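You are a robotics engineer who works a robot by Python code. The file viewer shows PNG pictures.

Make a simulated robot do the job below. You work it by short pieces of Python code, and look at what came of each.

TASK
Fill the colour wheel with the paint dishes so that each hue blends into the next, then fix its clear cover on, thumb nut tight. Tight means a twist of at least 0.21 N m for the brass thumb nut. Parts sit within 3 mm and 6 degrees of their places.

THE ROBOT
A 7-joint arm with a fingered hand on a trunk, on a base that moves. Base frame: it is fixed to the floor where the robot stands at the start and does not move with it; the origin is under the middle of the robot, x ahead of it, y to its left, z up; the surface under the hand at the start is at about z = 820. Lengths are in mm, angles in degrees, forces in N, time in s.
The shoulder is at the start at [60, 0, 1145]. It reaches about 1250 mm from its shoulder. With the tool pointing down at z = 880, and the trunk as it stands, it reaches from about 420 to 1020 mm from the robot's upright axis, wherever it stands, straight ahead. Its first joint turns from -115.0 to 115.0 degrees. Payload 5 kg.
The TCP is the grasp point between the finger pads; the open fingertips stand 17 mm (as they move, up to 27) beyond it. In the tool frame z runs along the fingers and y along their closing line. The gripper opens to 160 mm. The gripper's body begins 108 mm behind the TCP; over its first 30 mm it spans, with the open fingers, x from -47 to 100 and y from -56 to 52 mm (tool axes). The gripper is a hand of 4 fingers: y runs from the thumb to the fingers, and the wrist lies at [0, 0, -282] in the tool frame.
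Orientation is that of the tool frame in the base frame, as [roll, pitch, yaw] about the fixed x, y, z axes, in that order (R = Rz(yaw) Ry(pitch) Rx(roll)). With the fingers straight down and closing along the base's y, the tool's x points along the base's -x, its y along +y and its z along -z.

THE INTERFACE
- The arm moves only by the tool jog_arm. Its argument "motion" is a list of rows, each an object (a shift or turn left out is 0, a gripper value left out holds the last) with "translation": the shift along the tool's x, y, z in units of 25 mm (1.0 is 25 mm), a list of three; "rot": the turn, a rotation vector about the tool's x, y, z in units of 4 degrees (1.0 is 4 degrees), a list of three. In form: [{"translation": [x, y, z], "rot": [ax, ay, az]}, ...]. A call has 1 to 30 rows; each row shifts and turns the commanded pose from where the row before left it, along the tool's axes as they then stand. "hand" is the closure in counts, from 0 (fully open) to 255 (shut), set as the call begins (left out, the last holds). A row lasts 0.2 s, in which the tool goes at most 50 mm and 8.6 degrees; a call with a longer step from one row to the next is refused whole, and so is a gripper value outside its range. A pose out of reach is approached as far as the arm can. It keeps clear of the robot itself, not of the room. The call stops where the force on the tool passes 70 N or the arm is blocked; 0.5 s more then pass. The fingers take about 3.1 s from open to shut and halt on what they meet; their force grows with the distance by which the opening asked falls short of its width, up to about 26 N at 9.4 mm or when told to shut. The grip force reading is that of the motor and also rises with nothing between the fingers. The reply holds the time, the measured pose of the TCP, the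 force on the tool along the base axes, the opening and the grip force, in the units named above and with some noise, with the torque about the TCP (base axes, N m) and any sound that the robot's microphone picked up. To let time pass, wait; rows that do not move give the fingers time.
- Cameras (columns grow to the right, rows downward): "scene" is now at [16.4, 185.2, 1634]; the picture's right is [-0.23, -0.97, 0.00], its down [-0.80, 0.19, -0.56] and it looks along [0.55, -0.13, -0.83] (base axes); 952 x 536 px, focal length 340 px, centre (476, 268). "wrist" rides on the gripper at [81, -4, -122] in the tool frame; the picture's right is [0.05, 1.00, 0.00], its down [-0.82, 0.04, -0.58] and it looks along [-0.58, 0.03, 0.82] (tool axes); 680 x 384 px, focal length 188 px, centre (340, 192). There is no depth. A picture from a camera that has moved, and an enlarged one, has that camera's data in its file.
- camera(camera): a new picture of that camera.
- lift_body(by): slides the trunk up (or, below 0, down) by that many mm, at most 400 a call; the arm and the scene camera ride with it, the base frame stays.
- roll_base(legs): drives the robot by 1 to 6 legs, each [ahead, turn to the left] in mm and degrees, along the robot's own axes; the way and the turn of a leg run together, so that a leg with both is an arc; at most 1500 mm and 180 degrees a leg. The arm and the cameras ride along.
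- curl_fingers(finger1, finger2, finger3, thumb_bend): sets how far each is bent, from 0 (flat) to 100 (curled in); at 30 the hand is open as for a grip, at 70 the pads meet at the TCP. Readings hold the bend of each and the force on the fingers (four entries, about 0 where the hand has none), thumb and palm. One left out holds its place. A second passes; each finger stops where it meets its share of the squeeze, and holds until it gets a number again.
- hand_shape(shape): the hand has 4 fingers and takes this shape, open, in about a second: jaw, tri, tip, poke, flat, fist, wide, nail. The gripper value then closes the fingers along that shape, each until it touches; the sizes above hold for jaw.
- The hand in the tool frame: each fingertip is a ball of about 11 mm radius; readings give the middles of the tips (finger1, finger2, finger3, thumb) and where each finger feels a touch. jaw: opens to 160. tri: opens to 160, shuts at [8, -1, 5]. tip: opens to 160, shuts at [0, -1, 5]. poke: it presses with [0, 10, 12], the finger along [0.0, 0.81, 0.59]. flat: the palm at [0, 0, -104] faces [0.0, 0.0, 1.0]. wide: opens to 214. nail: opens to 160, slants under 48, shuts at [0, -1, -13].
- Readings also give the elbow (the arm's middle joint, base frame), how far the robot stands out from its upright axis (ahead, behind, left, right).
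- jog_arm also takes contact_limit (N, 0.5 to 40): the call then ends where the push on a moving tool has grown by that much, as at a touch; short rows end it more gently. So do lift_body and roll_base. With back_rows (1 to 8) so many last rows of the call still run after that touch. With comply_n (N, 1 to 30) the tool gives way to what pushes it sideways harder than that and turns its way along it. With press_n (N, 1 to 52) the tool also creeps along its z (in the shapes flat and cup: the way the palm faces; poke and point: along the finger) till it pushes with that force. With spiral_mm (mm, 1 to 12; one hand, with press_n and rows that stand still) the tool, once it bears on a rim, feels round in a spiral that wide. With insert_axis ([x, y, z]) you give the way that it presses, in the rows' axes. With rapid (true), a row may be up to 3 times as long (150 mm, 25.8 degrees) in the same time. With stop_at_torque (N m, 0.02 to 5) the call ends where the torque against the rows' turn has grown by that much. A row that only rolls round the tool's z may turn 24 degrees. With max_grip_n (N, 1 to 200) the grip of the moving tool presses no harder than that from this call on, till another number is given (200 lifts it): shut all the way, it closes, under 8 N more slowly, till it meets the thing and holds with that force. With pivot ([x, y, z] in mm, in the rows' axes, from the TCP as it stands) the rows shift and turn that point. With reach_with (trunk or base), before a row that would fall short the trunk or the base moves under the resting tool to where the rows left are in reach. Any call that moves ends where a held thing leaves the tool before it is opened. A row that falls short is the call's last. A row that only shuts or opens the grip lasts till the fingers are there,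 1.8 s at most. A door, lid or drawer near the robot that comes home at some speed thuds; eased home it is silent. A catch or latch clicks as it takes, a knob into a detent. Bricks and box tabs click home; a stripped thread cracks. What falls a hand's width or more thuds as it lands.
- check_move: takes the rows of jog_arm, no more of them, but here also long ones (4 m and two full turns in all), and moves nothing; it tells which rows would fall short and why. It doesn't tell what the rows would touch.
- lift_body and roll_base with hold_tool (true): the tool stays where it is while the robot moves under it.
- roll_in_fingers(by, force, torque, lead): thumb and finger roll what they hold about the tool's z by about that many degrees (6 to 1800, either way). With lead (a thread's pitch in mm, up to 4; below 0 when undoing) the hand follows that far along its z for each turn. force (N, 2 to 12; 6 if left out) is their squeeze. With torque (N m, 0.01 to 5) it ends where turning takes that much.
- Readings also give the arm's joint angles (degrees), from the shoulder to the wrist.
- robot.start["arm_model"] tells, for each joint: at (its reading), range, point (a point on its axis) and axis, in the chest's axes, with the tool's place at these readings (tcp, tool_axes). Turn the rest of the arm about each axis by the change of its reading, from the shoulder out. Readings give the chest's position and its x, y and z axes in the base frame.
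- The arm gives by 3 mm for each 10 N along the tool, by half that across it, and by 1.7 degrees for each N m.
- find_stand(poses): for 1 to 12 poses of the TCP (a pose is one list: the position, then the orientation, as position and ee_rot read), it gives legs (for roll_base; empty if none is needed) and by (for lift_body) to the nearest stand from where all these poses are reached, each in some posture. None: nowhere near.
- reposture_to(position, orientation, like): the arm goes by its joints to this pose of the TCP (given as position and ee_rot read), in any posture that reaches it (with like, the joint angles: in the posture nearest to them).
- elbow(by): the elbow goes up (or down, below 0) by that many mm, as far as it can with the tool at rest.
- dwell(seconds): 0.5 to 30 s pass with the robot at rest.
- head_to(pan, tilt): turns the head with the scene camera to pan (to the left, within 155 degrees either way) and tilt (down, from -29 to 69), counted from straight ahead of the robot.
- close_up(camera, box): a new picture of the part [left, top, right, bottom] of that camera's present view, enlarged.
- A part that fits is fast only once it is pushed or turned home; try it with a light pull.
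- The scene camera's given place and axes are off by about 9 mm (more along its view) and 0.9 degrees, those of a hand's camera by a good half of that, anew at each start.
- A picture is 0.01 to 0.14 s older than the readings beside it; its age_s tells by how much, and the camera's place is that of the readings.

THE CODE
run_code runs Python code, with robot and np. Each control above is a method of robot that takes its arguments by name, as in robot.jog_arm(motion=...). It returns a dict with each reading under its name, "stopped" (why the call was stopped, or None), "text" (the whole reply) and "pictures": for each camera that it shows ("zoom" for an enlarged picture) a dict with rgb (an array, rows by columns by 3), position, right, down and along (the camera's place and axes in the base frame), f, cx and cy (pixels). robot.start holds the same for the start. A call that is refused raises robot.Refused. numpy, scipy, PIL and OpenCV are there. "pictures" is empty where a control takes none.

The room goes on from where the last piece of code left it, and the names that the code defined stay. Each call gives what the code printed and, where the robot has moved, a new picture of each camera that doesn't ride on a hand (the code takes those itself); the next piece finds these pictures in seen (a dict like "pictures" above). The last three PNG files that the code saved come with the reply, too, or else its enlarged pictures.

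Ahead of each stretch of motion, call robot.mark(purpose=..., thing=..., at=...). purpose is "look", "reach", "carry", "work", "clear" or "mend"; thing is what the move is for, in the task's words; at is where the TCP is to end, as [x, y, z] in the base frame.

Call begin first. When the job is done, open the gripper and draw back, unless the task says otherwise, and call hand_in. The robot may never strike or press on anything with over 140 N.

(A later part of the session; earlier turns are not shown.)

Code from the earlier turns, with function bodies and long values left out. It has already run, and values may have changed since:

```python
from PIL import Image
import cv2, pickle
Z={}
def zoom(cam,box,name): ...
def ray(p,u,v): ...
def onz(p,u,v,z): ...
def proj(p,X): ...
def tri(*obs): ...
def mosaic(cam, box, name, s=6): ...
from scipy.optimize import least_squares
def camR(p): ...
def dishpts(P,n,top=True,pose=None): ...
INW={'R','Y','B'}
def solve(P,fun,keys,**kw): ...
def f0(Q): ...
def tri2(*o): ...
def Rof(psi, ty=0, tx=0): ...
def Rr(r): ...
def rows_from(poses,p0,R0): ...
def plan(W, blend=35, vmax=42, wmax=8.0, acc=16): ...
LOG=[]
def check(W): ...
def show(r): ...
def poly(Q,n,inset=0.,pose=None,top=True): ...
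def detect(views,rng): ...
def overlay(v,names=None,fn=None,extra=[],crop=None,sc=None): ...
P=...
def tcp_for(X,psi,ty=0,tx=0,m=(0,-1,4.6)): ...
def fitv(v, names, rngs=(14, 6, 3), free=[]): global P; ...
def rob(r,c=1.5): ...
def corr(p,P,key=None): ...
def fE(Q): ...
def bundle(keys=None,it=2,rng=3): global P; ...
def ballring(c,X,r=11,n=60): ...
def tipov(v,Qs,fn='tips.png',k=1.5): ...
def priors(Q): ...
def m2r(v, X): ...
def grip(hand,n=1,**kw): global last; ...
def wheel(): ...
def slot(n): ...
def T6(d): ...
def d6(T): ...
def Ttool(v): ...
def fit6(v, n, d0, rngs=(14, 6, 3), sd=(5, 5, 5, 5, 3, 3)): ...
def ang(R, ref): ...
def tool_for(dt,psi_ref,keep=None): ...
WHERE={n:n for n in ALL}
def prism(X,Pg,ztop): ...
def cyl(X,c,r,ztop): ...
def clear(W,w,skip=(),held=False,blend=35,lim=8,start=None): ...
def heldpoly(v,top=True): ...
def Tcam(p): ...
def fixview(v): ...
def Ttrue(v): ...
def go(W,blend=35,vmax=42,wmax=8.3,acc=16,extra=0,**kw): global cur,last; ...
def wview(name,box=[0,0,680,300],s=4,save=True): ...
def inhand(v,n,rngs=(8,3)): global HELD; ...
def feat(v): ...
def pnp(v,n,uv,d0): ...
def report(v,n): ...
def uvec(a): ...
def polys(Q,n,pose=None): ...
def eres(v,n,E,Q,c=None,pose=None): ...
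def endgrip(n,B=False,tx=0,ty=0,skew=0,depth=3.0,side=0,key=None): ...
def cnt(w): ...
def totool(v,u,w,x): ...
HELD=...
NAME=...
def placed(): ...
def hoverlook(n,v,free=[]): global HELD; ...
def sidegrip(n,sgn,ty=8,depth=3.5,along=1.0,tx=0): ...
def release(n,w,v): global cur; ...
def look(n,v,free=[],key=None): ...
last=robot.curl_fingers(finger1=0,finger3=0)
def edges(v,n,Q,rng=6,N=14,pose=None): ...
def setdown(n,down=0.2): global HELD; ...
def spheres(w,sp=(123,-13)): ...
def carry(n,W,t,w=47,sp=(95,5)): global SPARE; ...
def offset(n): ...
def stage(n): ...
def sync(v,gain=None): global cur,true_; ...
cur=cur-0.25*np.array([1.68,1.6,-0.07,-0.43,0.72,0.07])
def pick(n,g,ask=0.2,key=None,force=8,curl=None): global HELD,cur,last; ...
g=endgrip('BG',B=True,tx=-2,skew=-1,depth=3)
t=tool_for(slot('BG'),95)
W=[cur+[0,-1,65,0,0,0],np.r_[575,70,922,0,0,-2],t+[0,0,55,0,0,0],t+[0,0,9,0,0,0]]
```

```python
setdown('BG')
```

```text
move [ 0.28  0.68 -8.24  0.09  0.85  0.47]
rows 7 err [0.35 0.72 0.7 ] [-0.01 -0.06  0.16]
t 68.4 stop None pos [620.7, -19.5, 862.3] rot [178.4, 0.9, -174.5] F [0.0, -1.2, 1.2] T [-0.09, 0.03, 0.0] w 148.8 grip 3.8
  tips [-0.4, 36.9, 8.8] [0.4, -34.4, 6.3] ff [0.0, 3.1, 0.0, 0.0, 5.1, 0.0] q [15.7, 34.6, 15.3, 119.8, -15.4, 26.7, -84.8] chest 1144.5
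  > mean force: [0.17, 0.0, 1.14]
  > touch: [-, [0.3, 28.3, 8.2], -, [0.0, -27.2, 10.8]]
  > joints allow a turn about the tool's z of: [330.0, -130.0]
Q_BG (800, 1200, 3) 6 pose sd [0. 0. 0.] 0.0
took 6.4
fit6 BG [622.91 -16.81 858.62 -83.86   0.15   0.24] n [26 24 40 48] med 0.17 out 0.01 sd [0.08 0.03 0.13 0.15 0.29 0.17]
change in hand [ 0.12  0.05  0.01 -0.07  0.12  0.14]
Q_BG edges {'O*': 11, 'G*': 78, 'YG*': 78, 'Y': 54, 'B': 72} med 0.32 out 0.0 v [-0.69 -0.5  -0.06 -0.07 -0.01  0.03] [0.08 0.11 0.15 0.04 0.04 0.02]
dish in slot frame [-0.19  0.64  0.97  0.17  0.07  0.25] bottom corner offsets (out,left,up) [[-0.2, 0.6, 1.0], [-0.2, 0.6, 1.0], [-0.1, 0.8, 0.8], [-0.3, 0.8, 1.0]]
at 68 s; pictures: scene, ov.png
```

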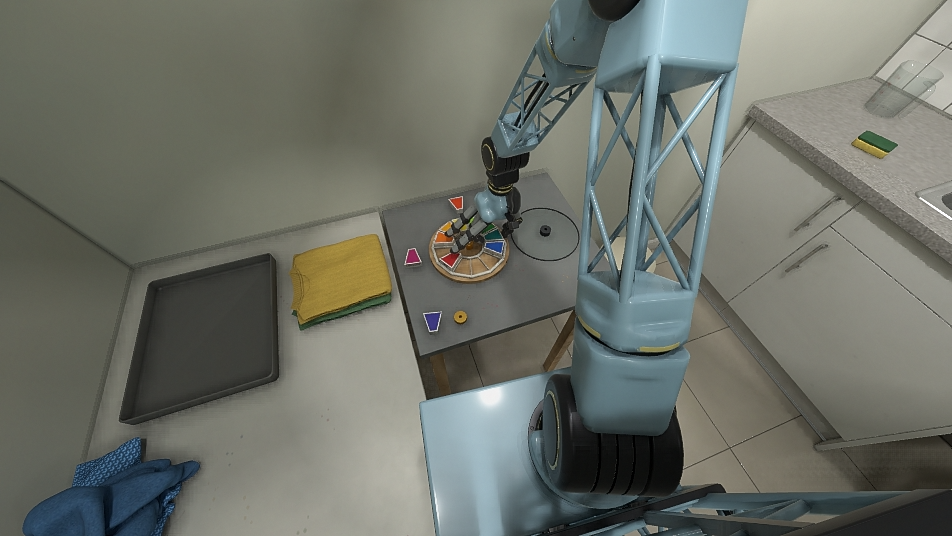

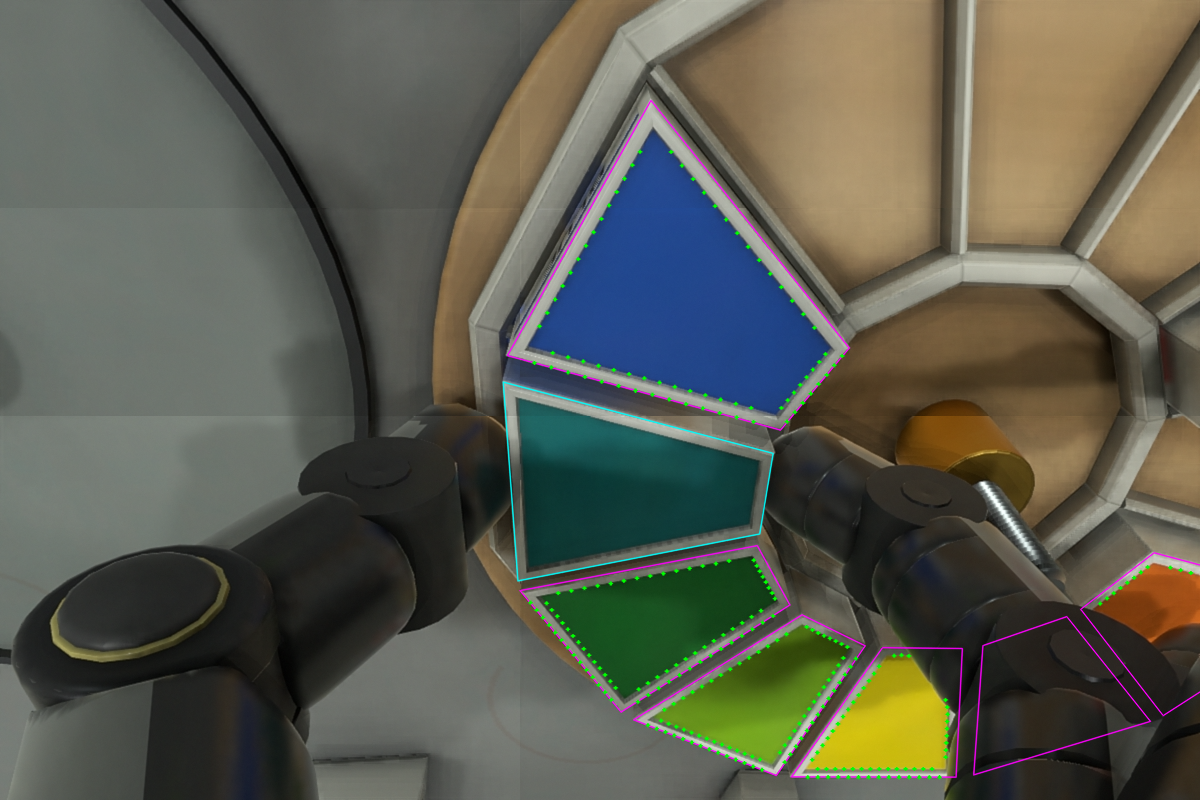

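```python
release('BG',59,'Q_BG')
g=endgrip('V',tx=0,depth=2.3,key='V2'); print(g)
W=[cur+[0,0,48,0,0,0],np.r_[g[:2],900,g[3:]],g+[0,0,28,0,0,0]]
b=clear(W+[g],62,skip=['BG','V'])
if all(v[0]>1 or v[1]<0.05 for v in b.values()):
    robot.mark(purpose='reach',thing='violet paint dish',at=g[:3].tolist())
    go(W,hand=cnt(63)); look('V','H_V',free=['V2'])
```

```text
sync [620.9  -19.75 862.75  95.59   0.96  -1.57] diff [0.55 0.47 1.15 0.25 0.11 0.05]
t 69.1 stop None pos [620.7, -19.5, 862.3] rot [178.3, 0.8, -174.5] F [-0.2, -0.2, 0.8] T [-0.03, -0.01, 0.0] w 36.4 grip 0.0
  tips [0.4, 37.5, 9.1] [0.2, -35.8, 7.0] ff [0.0, 0.2, 0.1, 0.1, 1.6, 0.1] q [15.7, 34.6, 15.3, 119.8, -15.4, 26.7, -84.8] chest 1144.5
  > mean force: [-0.11, -0.47, 0.94]
  > touch: [-, -, -, [-0.3, -30.4, 15.0]]
  > joints allow a turn about the tool's z of: [330.0, -130.0]
[787.1  -95.49 844.32  86.65   0.     0.  ]
clear {('f2', 'stud'): (2.4, 0.0), ('spare', 'RO'): (8.0, 1.0)}
rows 9 err [-1.3  -1.51 -1.92] [ 0.39 -0.12  0.25]
t 71.3 stop None pos [785.8, -97.0, 870.4] rot [179.6, 0.1, 176.9] F [0.0, 0.1, 0.0] T [0.0, 0.01, 0.0] w 63.4 grip 0.0
  tips [-0.5, 41.4, 5.4] [-0.4, -43.9, 3.8] ff [0.0, 0.1, 0.1, 0.0, 0.0, 0.0] q [16.4, 46.5, 12.7, 91.5, -12.9, 43.5, -85.0] chest 1144.1
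  > joints allow a turn about the tool's z of: [310.0, -120.0]
H_V (1160, 1840, 3) 12 pose sd [0. 0. 0.] 0.0
took 10.4
H_V edges {'RO': 54, 'G*': 3, 'V2': 86, 'YG*': 24, 'Y': 3} med 0.31 out 0.0 v [-0.06  0.52 -0.07  0.05  0.16 -0.17] [0.31 0.25 0.24 0.06 0.09 0.06]
   V2 [785.89 -96.43  86.4 ] [0.18 0.12 0.14]
sync [785.81 -95.81 871.05  86.77  -0.02  -0.45] diff [-1.28 -0.32 -1.27  0.12 -0.02 -0.45]
at 71 s; pictures: scene, ov.png
```

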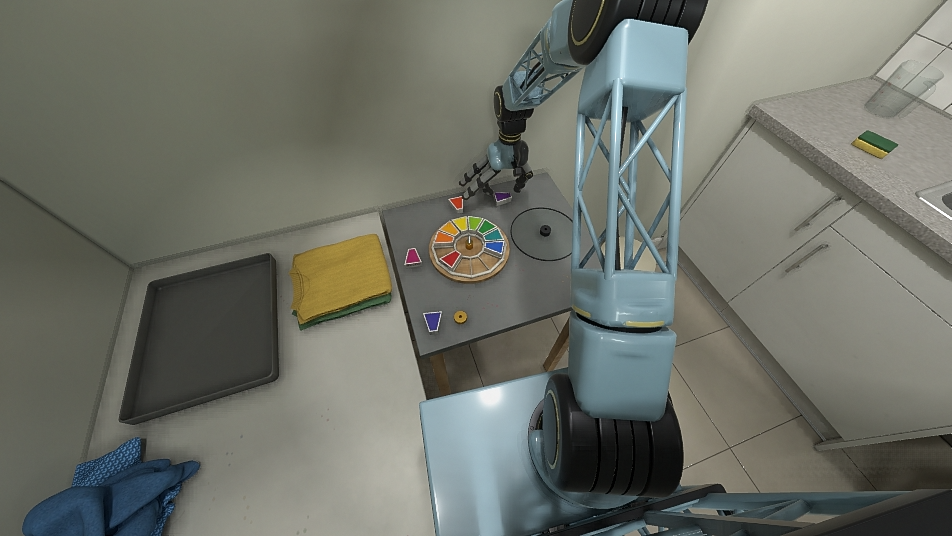

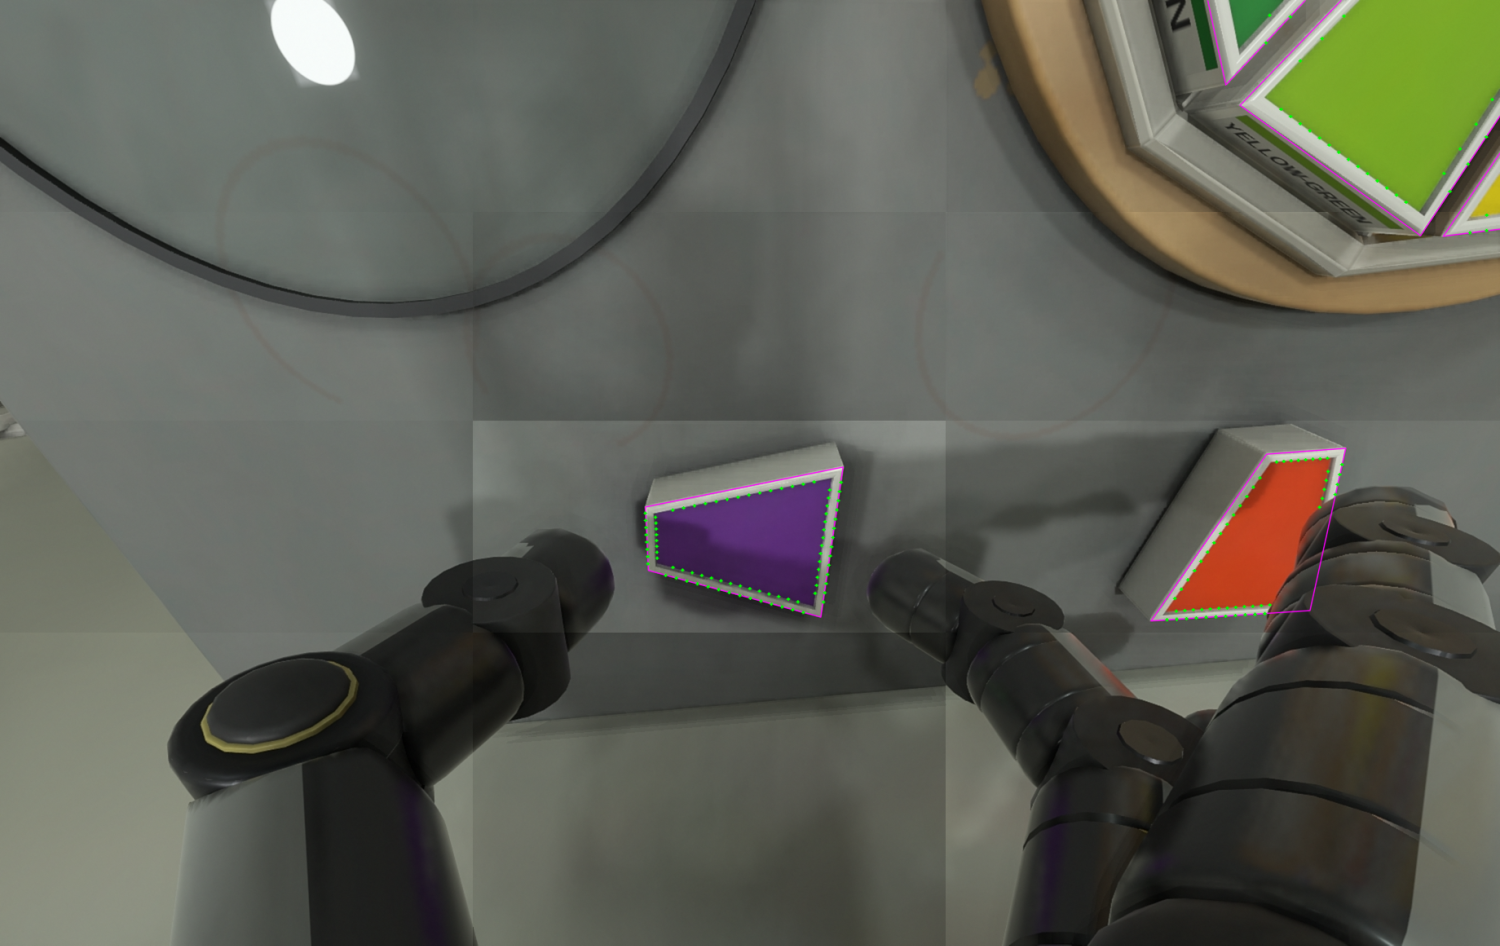

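```python
def scheck(name='SW'):
    mosaic('scene',[420,205,520,290],name,s=6); Z[name]['rgb']=Z[name]['rgb']
    c=corr(Z[name],P); Image.fromarray(Z[name]['rgb']).resize((1200,1020),Image.BICUBIC).save('sw.png')
    for n,k in WHERE.items():
        if k.endswith('*') or n in INW:
            s=slot(n); d=s.copy()
            for rng in (5,3):
                E=edges(name,n,P,rng,N=20,pose=d)
                if len(E)<25: break
                f=lambda x:rob(eres(name,n,E,P,c,np.r_[x[:2],s[2],x[2],0,0])/.8)
                r_=least_squares(f,d[[0,1,3]]); d=np.r_[r_.x[:2],s[2],r_.x[2],0,0]
            else: print(n,d6(np.linalg.inv(T6(s))@T6(d))[[0,1,3]],len(E),'rms',np.sqrt((r_.fun**2).mean()).round(2))
scheck()
g=endgrip('V',tx=0,depth=2.5,key='V2')
if pick('V',g,key='V2'):
    t=tool_for(slot('V'),186); print(t)
    W=[cur+[0,0,70,0,0,0],[650,-35,922,135,0,0],t+[0,0,58,0,0,0],t+[0,0,9,0,0,0]]
    print(check(W))
    if carry('V',W,t): hoverlook('V','P_V')
```

```text
SW (510, 600, 3) 1 pose sd [0. 0. 0.] 0.0
BG [-0.33 -0.07 -0.06] 111 rms 0.31
YO [0.29 0.4  0.04] 111 rms 0.16
O [ 0.19 -0.61  0.04] 110 rms 0.29
G [ 0.63 -0.12  0.02] 111 rms 0.29
YG [ 0.5  -0.28 -0.03] 91 rms 0.13
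R [-0.08  0.11 -0.02] 102 rms 0.18
Y [-0.04 -0.23  0.05] 111 rms 0.15
B [0.25 0.09 0.04] 102 rms 0.21
rows 4 err [ 0.23 -0.56 -1.42] [-0.09  0.11  0.1 ]
t 72.9 stop None pos [786.4, -95.8, 842.7] rot [-179.9, -0.1, 176.5] F [-0.7, 0.3, -0.1] T [0.0, 0.0, -0.03] w 63.4 grip 0.0
  tips [-0.5, 41.4, 5.4] [-0.4, -43.9, 3.8] ff [0.0, 0.0, 0.0, 0.0, 0.0, 0.1] q [15.5, 48.6, 11.8, 91.3, -13.6, 41.5, -83.9] chest 1144.0
  > joints allow a turn about the tool's z of: [310.0, -120.0]
t 74.4 stop None pos [786.3, -95.9, 842.9] rot [-179.8, 0.0, 176.5] F [-0.1, -1.0, 0.3] T [-0.02, 0.04, 0.0] w 46.8 grip 8.1
  tips [0.1, 33.8, 5.8] [-0.1, -37.4, 4.7] ff [0.0, 7.2, 0.0, 0.0, 7.3, 0.1] q [15.5, 48.6, 11.8, 91.3, -13.6, 41.5, -83.9] chest 1144.1
  > mean force: [0.05, 0.11, -0.12]
  > touch: [-, [0.2, 25.3, 6.5], -, [0.0, -26.7, 3.3]]
  > joints allow a turn about the tool's z of: [310.0, -120.0]
spare [30.2, 114.8, -5.8] [-30.1, 114.6, -5.4]
G_V2 (560, 960, 3) 4 pose sd [0. 0. 0.] 0.0
took 4.2
fit6 V [786.24 -96.23 841.03  86.49   0.17  -0.29] n [18 48 48 24] med 0.19 out 0.01 sd [0.08 0.04 0.13 0.14 0.29 0.18]
in tool [ 0.23 -0.56  2.93] moved [ 0.35  0.19 -0.38  0.09]
[543.04  45.67 860.51 186.08  -0.24   0.03]
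every row is in reach
fingertips at the last pose, as now bent (base frame): [[433.0, 5.0, 875.0], [509.0, 43.0, 863.0], [427.0, 65.0, 874.0], [580.0, 50.0, 865.0]]
clear {('th', 'stud'): (0.7, 1.0), ('f2', 'wheel'): (-0.0, 1.0), ('th', 'wheel'): (1.5, 1.0), ('dish', 'wheel'): (-4.8, 1.0)}
rows 17 err [ 1.76  1.73 -0.51] [-0.26 -0.   -0.48]
t 78.3 stop None pos [544.8, 47.4, 869.0] rot [-180.0, -0.5, -84.4] F [0.2, -0.2, -1.3] T [-0.01, 0.05, 0.02] w 46.8 grip 7.8
  tips [0.1, 33.8, 5.8] [-0.1, -37.4, 4.7] ff [0.1, 7.4, 0.1, 0.0, 7.4, 0.1] q [22.0, 32.7, 32.3, 129.9, -40.0, 27.3, -143.0] chest 1144.4
  > touch: [-, [0.4, 25.5, 5.5], -, [-0.3, -27.4, 4.0]]
  > joints allow a turn about the tool's z of: [360.0, -50.0]
spare [30.9, 95.8, 3.9] [-30.2, 94.2, 5.5]
P_V (1160, 1840, 3) 12 pose sd [0. 0. 0.] 0.0
took 12.3
fit6 V [ 545.13   47.51  865.99 -174.52    0.34    0.2 ] n [ 8 33 35 24] med 0.16 out 0.01 sd [0.06 0.11 0.19 0.2  0.41 0.26]
in tool [ 0.04 -0.47  3.21] change [ 0.09 -0.18 -0.29 -0.18  0.38  0.02]
P_V edges {'RV': 55, 'BG*': 86, 'BV': 28, 'YO*': 39, 'G*': 64, 'YG*': 50, 'R': 66, 'Y': 78, 'B': 85} med 0.6 out 0.06 v [-1.57  0.04 -0.05 -0.02  0.07 -0.05] [0.04 0.05 0.05 0.02 0.02 0.01]
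sync [543.01  47.53 869.13 185.69  -0.45  -0.08] diff [-0.03  1.85 -0.38 -0.39 -0.2  -0.11]
dish in slot frame [-0.07 -2.02  8.34 -0.57  0.27  0.22] bottom corner offsets (out,left,up) [[-0.1, -1.7, 8.5], [-0.3, -1.7, 8.4], [-0.4, -2.2, 8.1], [0.1, -2.2, 8.3]]
at 78 s; pictures: scene, sw.png, grip.png, ov.png
```

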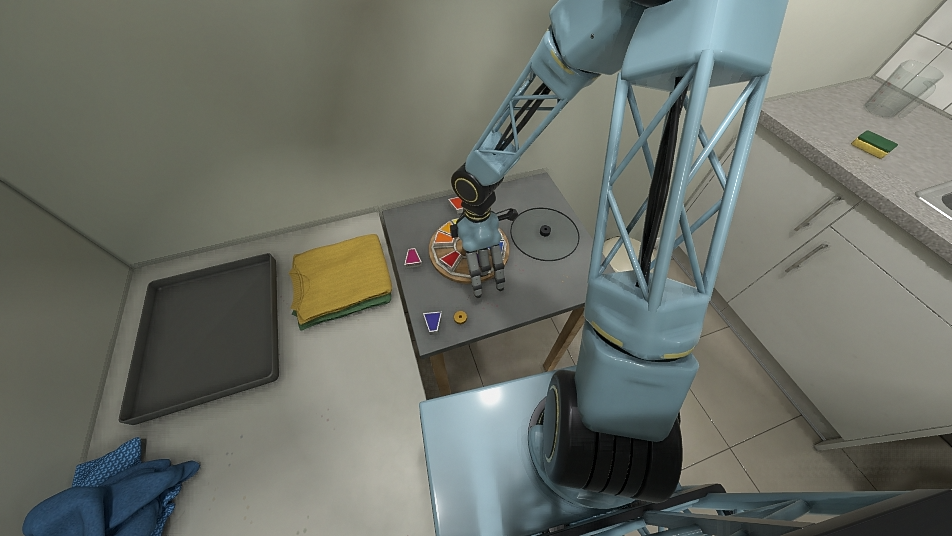

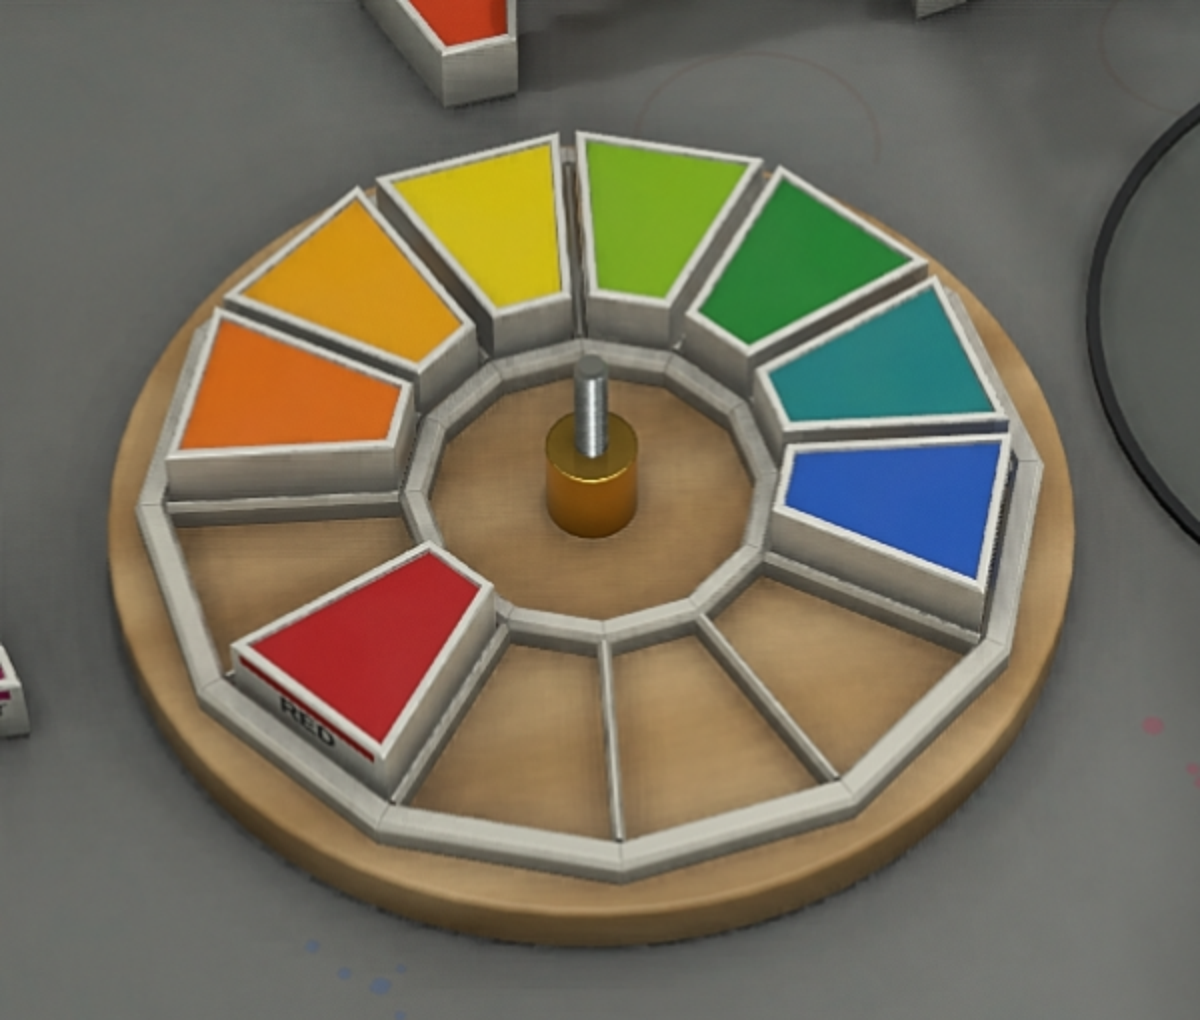

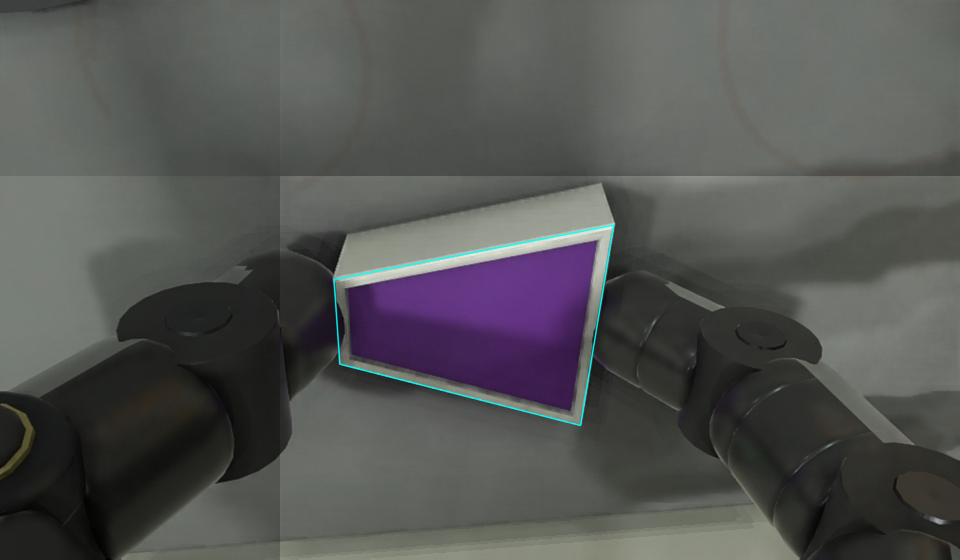

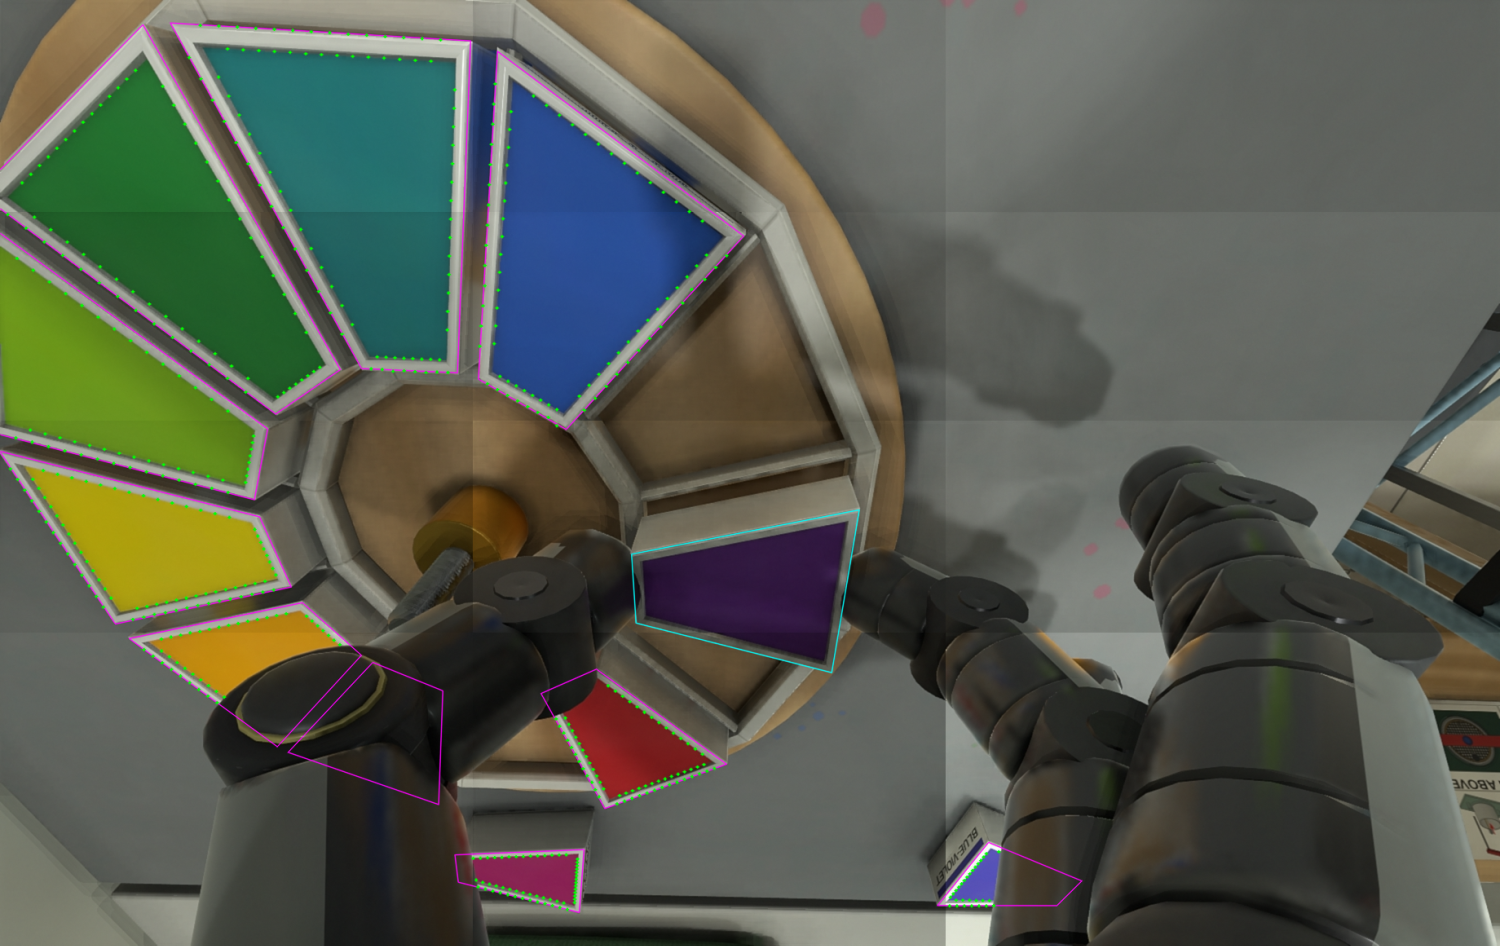

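```python
P['d_BG*']=(slot('BG')-0.3*uvec(slot('BG')[3]))[[0,1,3]]
setdown('V')
```

```text
move [ 0.05 -1.57 -8.63  0.47  0.17 -0.3 ]
rows 7 err [-0.77  1.01  0.8 ] [-0.01  0.25 -0.16]
t 79.8 stop None pos [542.3, 46.5, 861.4] rot [179.4, -0.2, -83.9] F [-1.9, 0.4, 0.4] T [0.01, 0.05, 0.01] w 46.9 grip 7.8
  tips [0.1, 33.8, 5.8] [-0.1, -37.4, 4.7] ff [0.0, 8.4, 0.0, 0.0, 7.0, 0.0] q [22.0, 33.7, 31.9, 129.7, -40.5, 27.2, -143.3] chest 1144.4
  > mean force: [-0.8, 0.12, 0.05]
  > touch: [-, [0.1, 27.2, 8.8], -, [0.1, -25.7, 4.3]]
  > joints allow a turn about the tool's z of: [360.0, -50.0]
Q_V (800, 1200, 3) 6 pose sd [0. 0. 0.] 0.0
took 7.3
fit6 V [ 543.19   45.42  858.36 -173.95   -0.28   -0.05] n [11 46 40 24] med 0.2 out 0.0 sd [0.05 0.09 0.15 0.17 0.34 0.2 ]
change in hand [ 0.07  0.02  0.08  0.15 -0.1  -0.05]
Q_V edges {'BG*': 38, 'YO*': 7, 'G*': 12, 'R': 78, 'Y': 9, 'B': 65} med 0.39 out 0.07 v [ 0.23  0.34 -0.32 -0.03  0.1  -0.08] [0.12 0.1  0.16 0.05 0.06 0.02]
dish in slot frame [ 0.3  -0.27  0.45 -0.02 -0.39 -0.03] bottom corner offsets (out,left,up) [[0.4, -0.3, 0.3], [0.4, -0.3, 0.3], [0.4, -0.3, 0.6], [0.4, -0.3, 0.6]]
at 80 s; pictures: scene, ov.png
```

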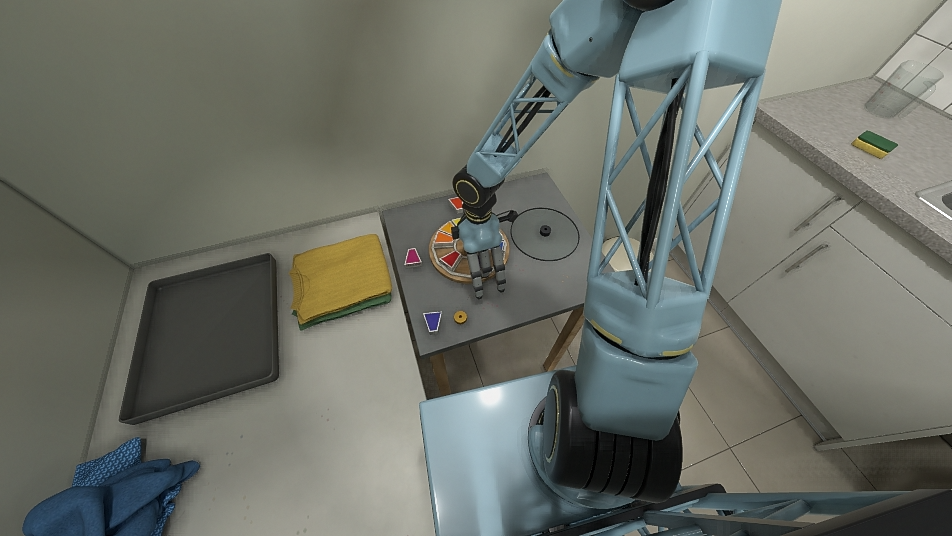

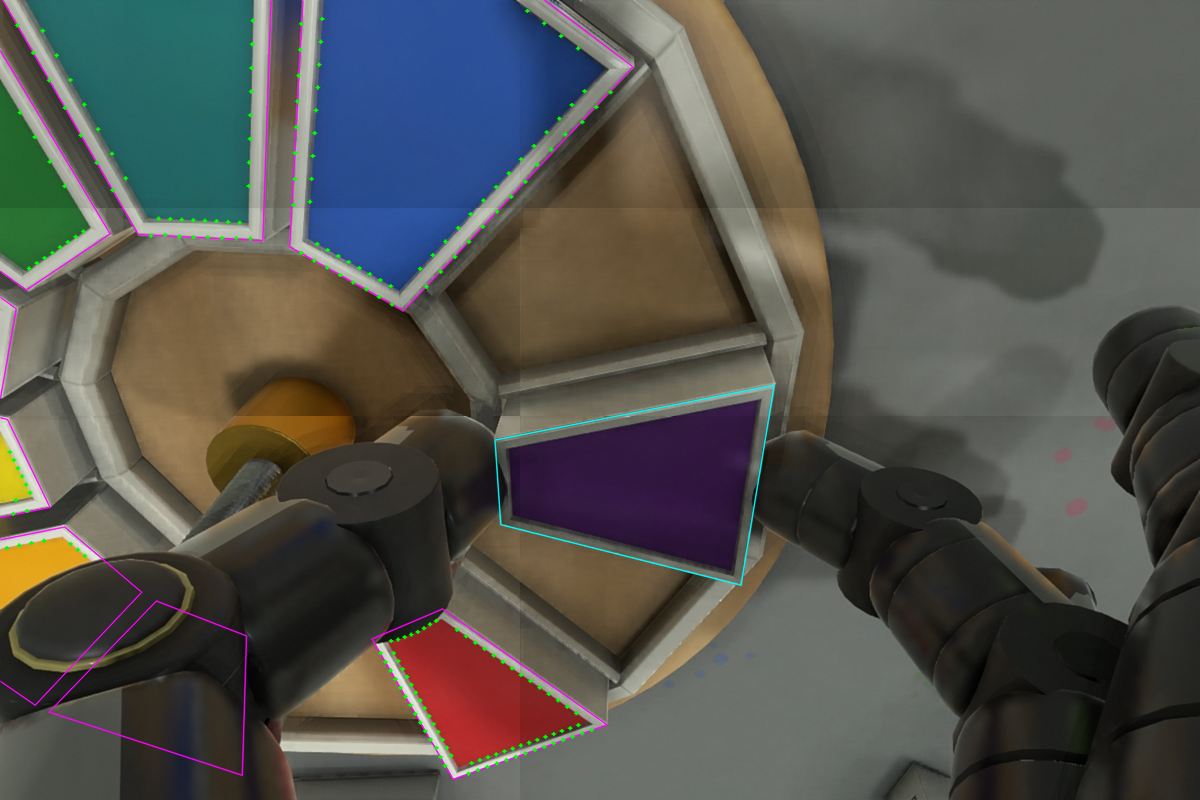

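```python
def approach(n,g,W,w,skip,key=None):
    b=clear(W+[g],w,skip=skip)
    if not all(v[0]>1 or v[1]<0.06 for v in b.values()): print('NOT GOING'); return False
    robot.mark(purpose='reach',thing=NAME[n]+' paint dish',at=g[:3].tolist())
    go(W,hand=cnt(w)); look(n,'H_'+(key or n),free=[key or n]); return True
release('V',54,'Q_V')
g=endgrip('RV',tx=0,depth=2.3); print(g)
approach('RV',g,[cur+[0,0,50,0,0,0],np.r_[g[:2],905,g[3:]],g+[0,0,28,0,0,0]],63,['V','RV'])
```

```text
sync [542.93  45.76 861.17 186.1   -0.23  -0.64] diff [-0.14  0.28  0.57 -0.17 -0.01 -0.29]
t 81.0 stop None pos [541.7, 44.6, 859.7] rot [179.7, -0.2, -83.8] F [-3.8, -0.5, 0.0] T [0.03, -0.1, -0.01] w 52.7 grip 0.1
  tips [0.1, 37.9, 6.9] [-0.3, -39.1, 3.3] ff [0.0, 0.0, 0.1, 0.0, 3.0, 0.0] q [21.9, 33.7, 31.7, 129.8, -40.8, 26.8, -143.1] chest 1144.4
  > mean force: [-1.47, -0.05, 0.4]
  > touch: [-, -, -, [0.3, -68.0, -27.6]]
  > joints allow a turn about the tool's z of: [360.0, -50.0]
[613.18 216.26 844.32 177.05   0.     0.  ]
clear {('th', 'wheel'): (7.5, 0.0), ('th', 'stud'): (-2.5, 0.0)}
rows 9 err [ 0.22 -0.86 -1.92] [ 0.18 -0.41  0.05]
t 83.3 stop None pos [613.4, 215.4, 870.4] rot [-179.6, 0.2, -92.9] F [0.0, 0.0, 1.3] T [0.02, 0.01, -0.02] w 62.4 grip 0.1
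  tips [0.0, 42.3, 7.0] [-0.7, -45.1, 3.8] ff [0.0, 0.0, 0.0, 0.0, 0.0, 0.0] q [4.4, 39.7, 32.4, 114.6, -36.0, 35.5, -125.0] chest 1144.4
  > joints allow a turn about the tool's z of: [360.0, -70.0]
H_RV (1160, 1840, 3) 12 pose sd [0. 0. 0.] 0.0
took 10.8
H_RV edges {'RV': 86, 'BV': 15, 'YO*': 15, 'O*': 50, 'R': 38} med 0.44 out 0.01 v [-0.01  0.9   0.61  0.01 -0.01  0.01] [0.11 0.2  0.05 0.08 0.04 0.02]
   RV [614.29 216.2  177.04] [0.05 0.1  0.13]
sync [613.74 217.05 871.3  177.11   0.24   0.36] diff [ 0.56  0.79 -1.02  0.06  0.24  0.36]
at 83 s; pictures: scene, ov.png
```

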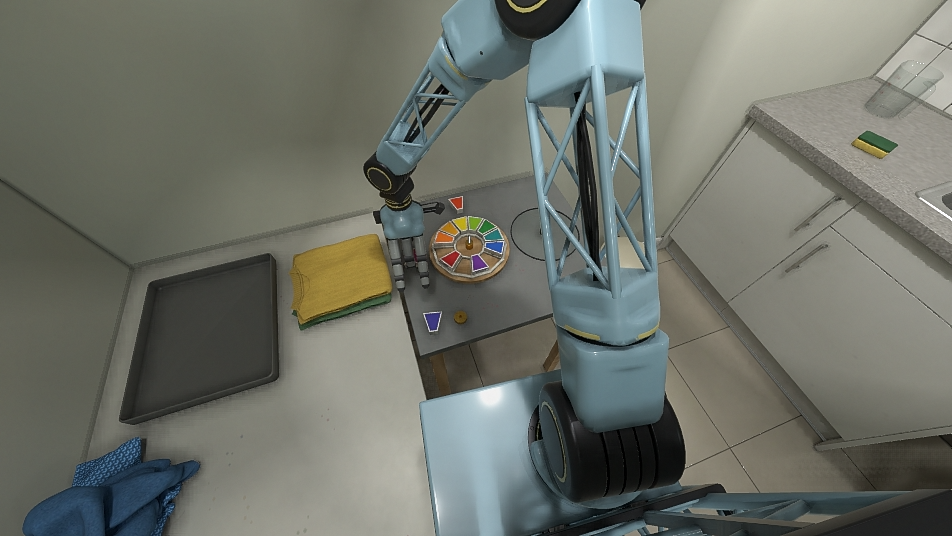

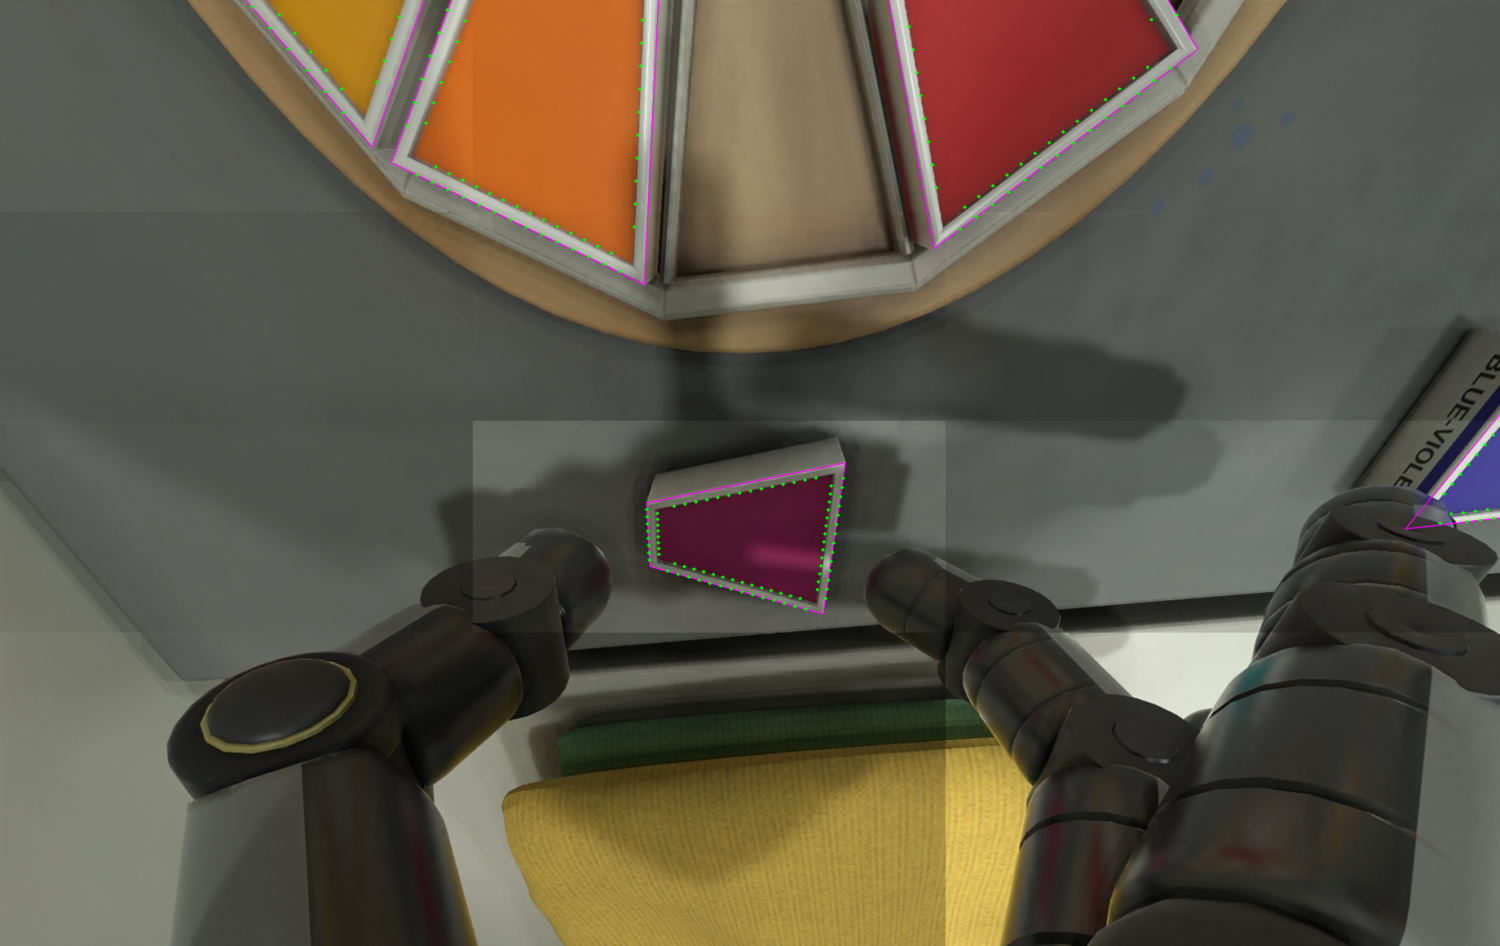

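```python
g=endgrip('RV',tx=0.8,depth=2.1)
if pick('RV',g):
    t=tool_for(slot('RV'),156); print(t)
    W=[cur+[0,0,62,0,0,0],t+[0,0,46,0,0,0],t+[0,0,9,0,0,0]]
    if carry('RV',W,t): hoverlook('RV','P_RV')
```

```text
rows 4 err [-0.23 -0.27 -0.2 ] [ 0.09 -0.1   0.06]
t 84.9 stop None pos [612.8, 216.2, 844.3] rot [-179.1, 0.1, -92.9] F [0.4, 0.6, -0.2] T [-0.04, -0.01, 0.0] w 62.4 grip 0.0
  tips [0.0, 42.3, 7.0] [-0.7, -45.1, 3.8] ff [0.0, 0.0, 0.0, 0.0, 0.1, 0.0] q [2.5, 41.7, 29.9, 114.9, -38.5, 32.6, -122.7] chest 1144.4
  > joints allow a turn about the tool's z of: [360.0, -70.0]
t 86.4 stop None pos [612.8, 216.2, 844.3] rot [-179.1, 0.1, -92.9] F [-0.2, -0.3, -0.5] T [0.01, -0.01, 0.02] w 47.9 grip 7.4
  tips [-0.3, 32.4, 6.8] [0.1, -38.1, 3.9] ff [0.0, 7.5, 0.1, 0.0, 7.5, 0.0] q [2.4, 41.7, 29.9, 114.9, -38.5, 32.6, -122.7] chest 1144.4
  > mean force: [0.21, 0.05, -0.12]
  > touch: [-, [0.5, 25.4, 5.7], -, [-0.3, -27.0, 4.2]]
  > joints allow a turn about the tool's z of: [360.0, -70.0]
spare [30.1, 112.2, -4.3] [-29.5, 112.7, -5.6]
G_RV (560, 960, 3) 4 pose sd [0. 0. 0.] 0.0
took 4.7
fit6 RV [614.8  216.14 841.36 177.02  -0.08  -0.24] n [14 48 47 24] med 0.19 out 0.0 sd [0.04 0.09 0.14 0.15 0.3  0.19]
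in tool [ 0.15 -1.4   2.9 ] moved [ 0.52 -0.06 -0.06 -0.01]
[548.12  82.51 860.46 156.08  -0.14   0.94]
clear {('dish', 'V'): (4.1, 1.0), ('dish', 'R'): (4.1, 0.92), ('th', 'stud'): (2.2, 1.0), ('f2', 'wheel'): (-0.5, 1.0), ('th', 'wheel'): (2.0, 1.0), ('dish', 'wheel'): (-4.8, 1.0), ('th', 'V'): (4.4, 1.0), ('th', 'R'): (4.0, 1.0)}
rows 8 err [-1.12 -1.01  0.74] [0.   0.15 0.52]
t 88.4 stop None pos [547.0, 81.5, 870.2] rot [-179.2, -0.2, -113.4] F [-0.8, 0.4, -0.8] T [-0.03, 0.02, 0.02] w 47.9 grip 7.9
  tips [-0.3, 32.4, 6.8] [0.1, -38.1, 3.9] ff [0.0, 7.5, 0.0, 0.0, 7.4, 0.0] q [11.9, 31.1, 25.2, 129.2, -32.8, 25.2, -116.4] chest 1144.1
  > touch: [-, [-0.6, 25.4, 5.7], -, [-0.2, -26.7, 4.3]]
  > joints allow a turn about the tool's z of: [360.0, -90.0]
spare [30.1, 94.9, 3.6] [-30.2, 94.9, 5.3]
P_RV (1160, 1840, 3) 12 pose sd [0. 0. 0.] 0.0
took 10.9
fit6 RV [548.5   81.54 867.87 156.66  -0.25   0.23] n [ 5 43 32 24] med 0.26 out 0.0 sd [0.05 0.13 0.21 0.16 0.34 0.24]
in tool [ 0.33 -1.49  2.61] change [-0.08  0.18  0.3   0.07 -0.15  0.23]
P_RV edges {'BG*': 78, 'O*': 40, 'RO': 42, 'G*': 62, 'V*': 70, 'YG*': 78, 'R': 62, 'Y': 41, 'B': 86} med 0.69 out 0.06 v [ 0.31  1.53  0.78 -0.13  0.14 -0.22] [0.04 0.07 0.04 0.02 0.01 0.01]
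sync [547.53  83.6  870.99 156.46  -0.32   0.76] diff [-0.59  1.08  1.53  0.38 -0.17 -0.18]
dish in slot frame [ 0.9  -0.57 10.82  0.45 -0.33  0.4 ] bottom corner offsets (out,left,up) [[0.9, -0.6, 10.7], [1.1, -0.6, 10.6], [1.2, -0.2, 10.8], [0.8, -0.2, 11.1]]
at 88 s; pictures: scene, grip.png, ov.png
```

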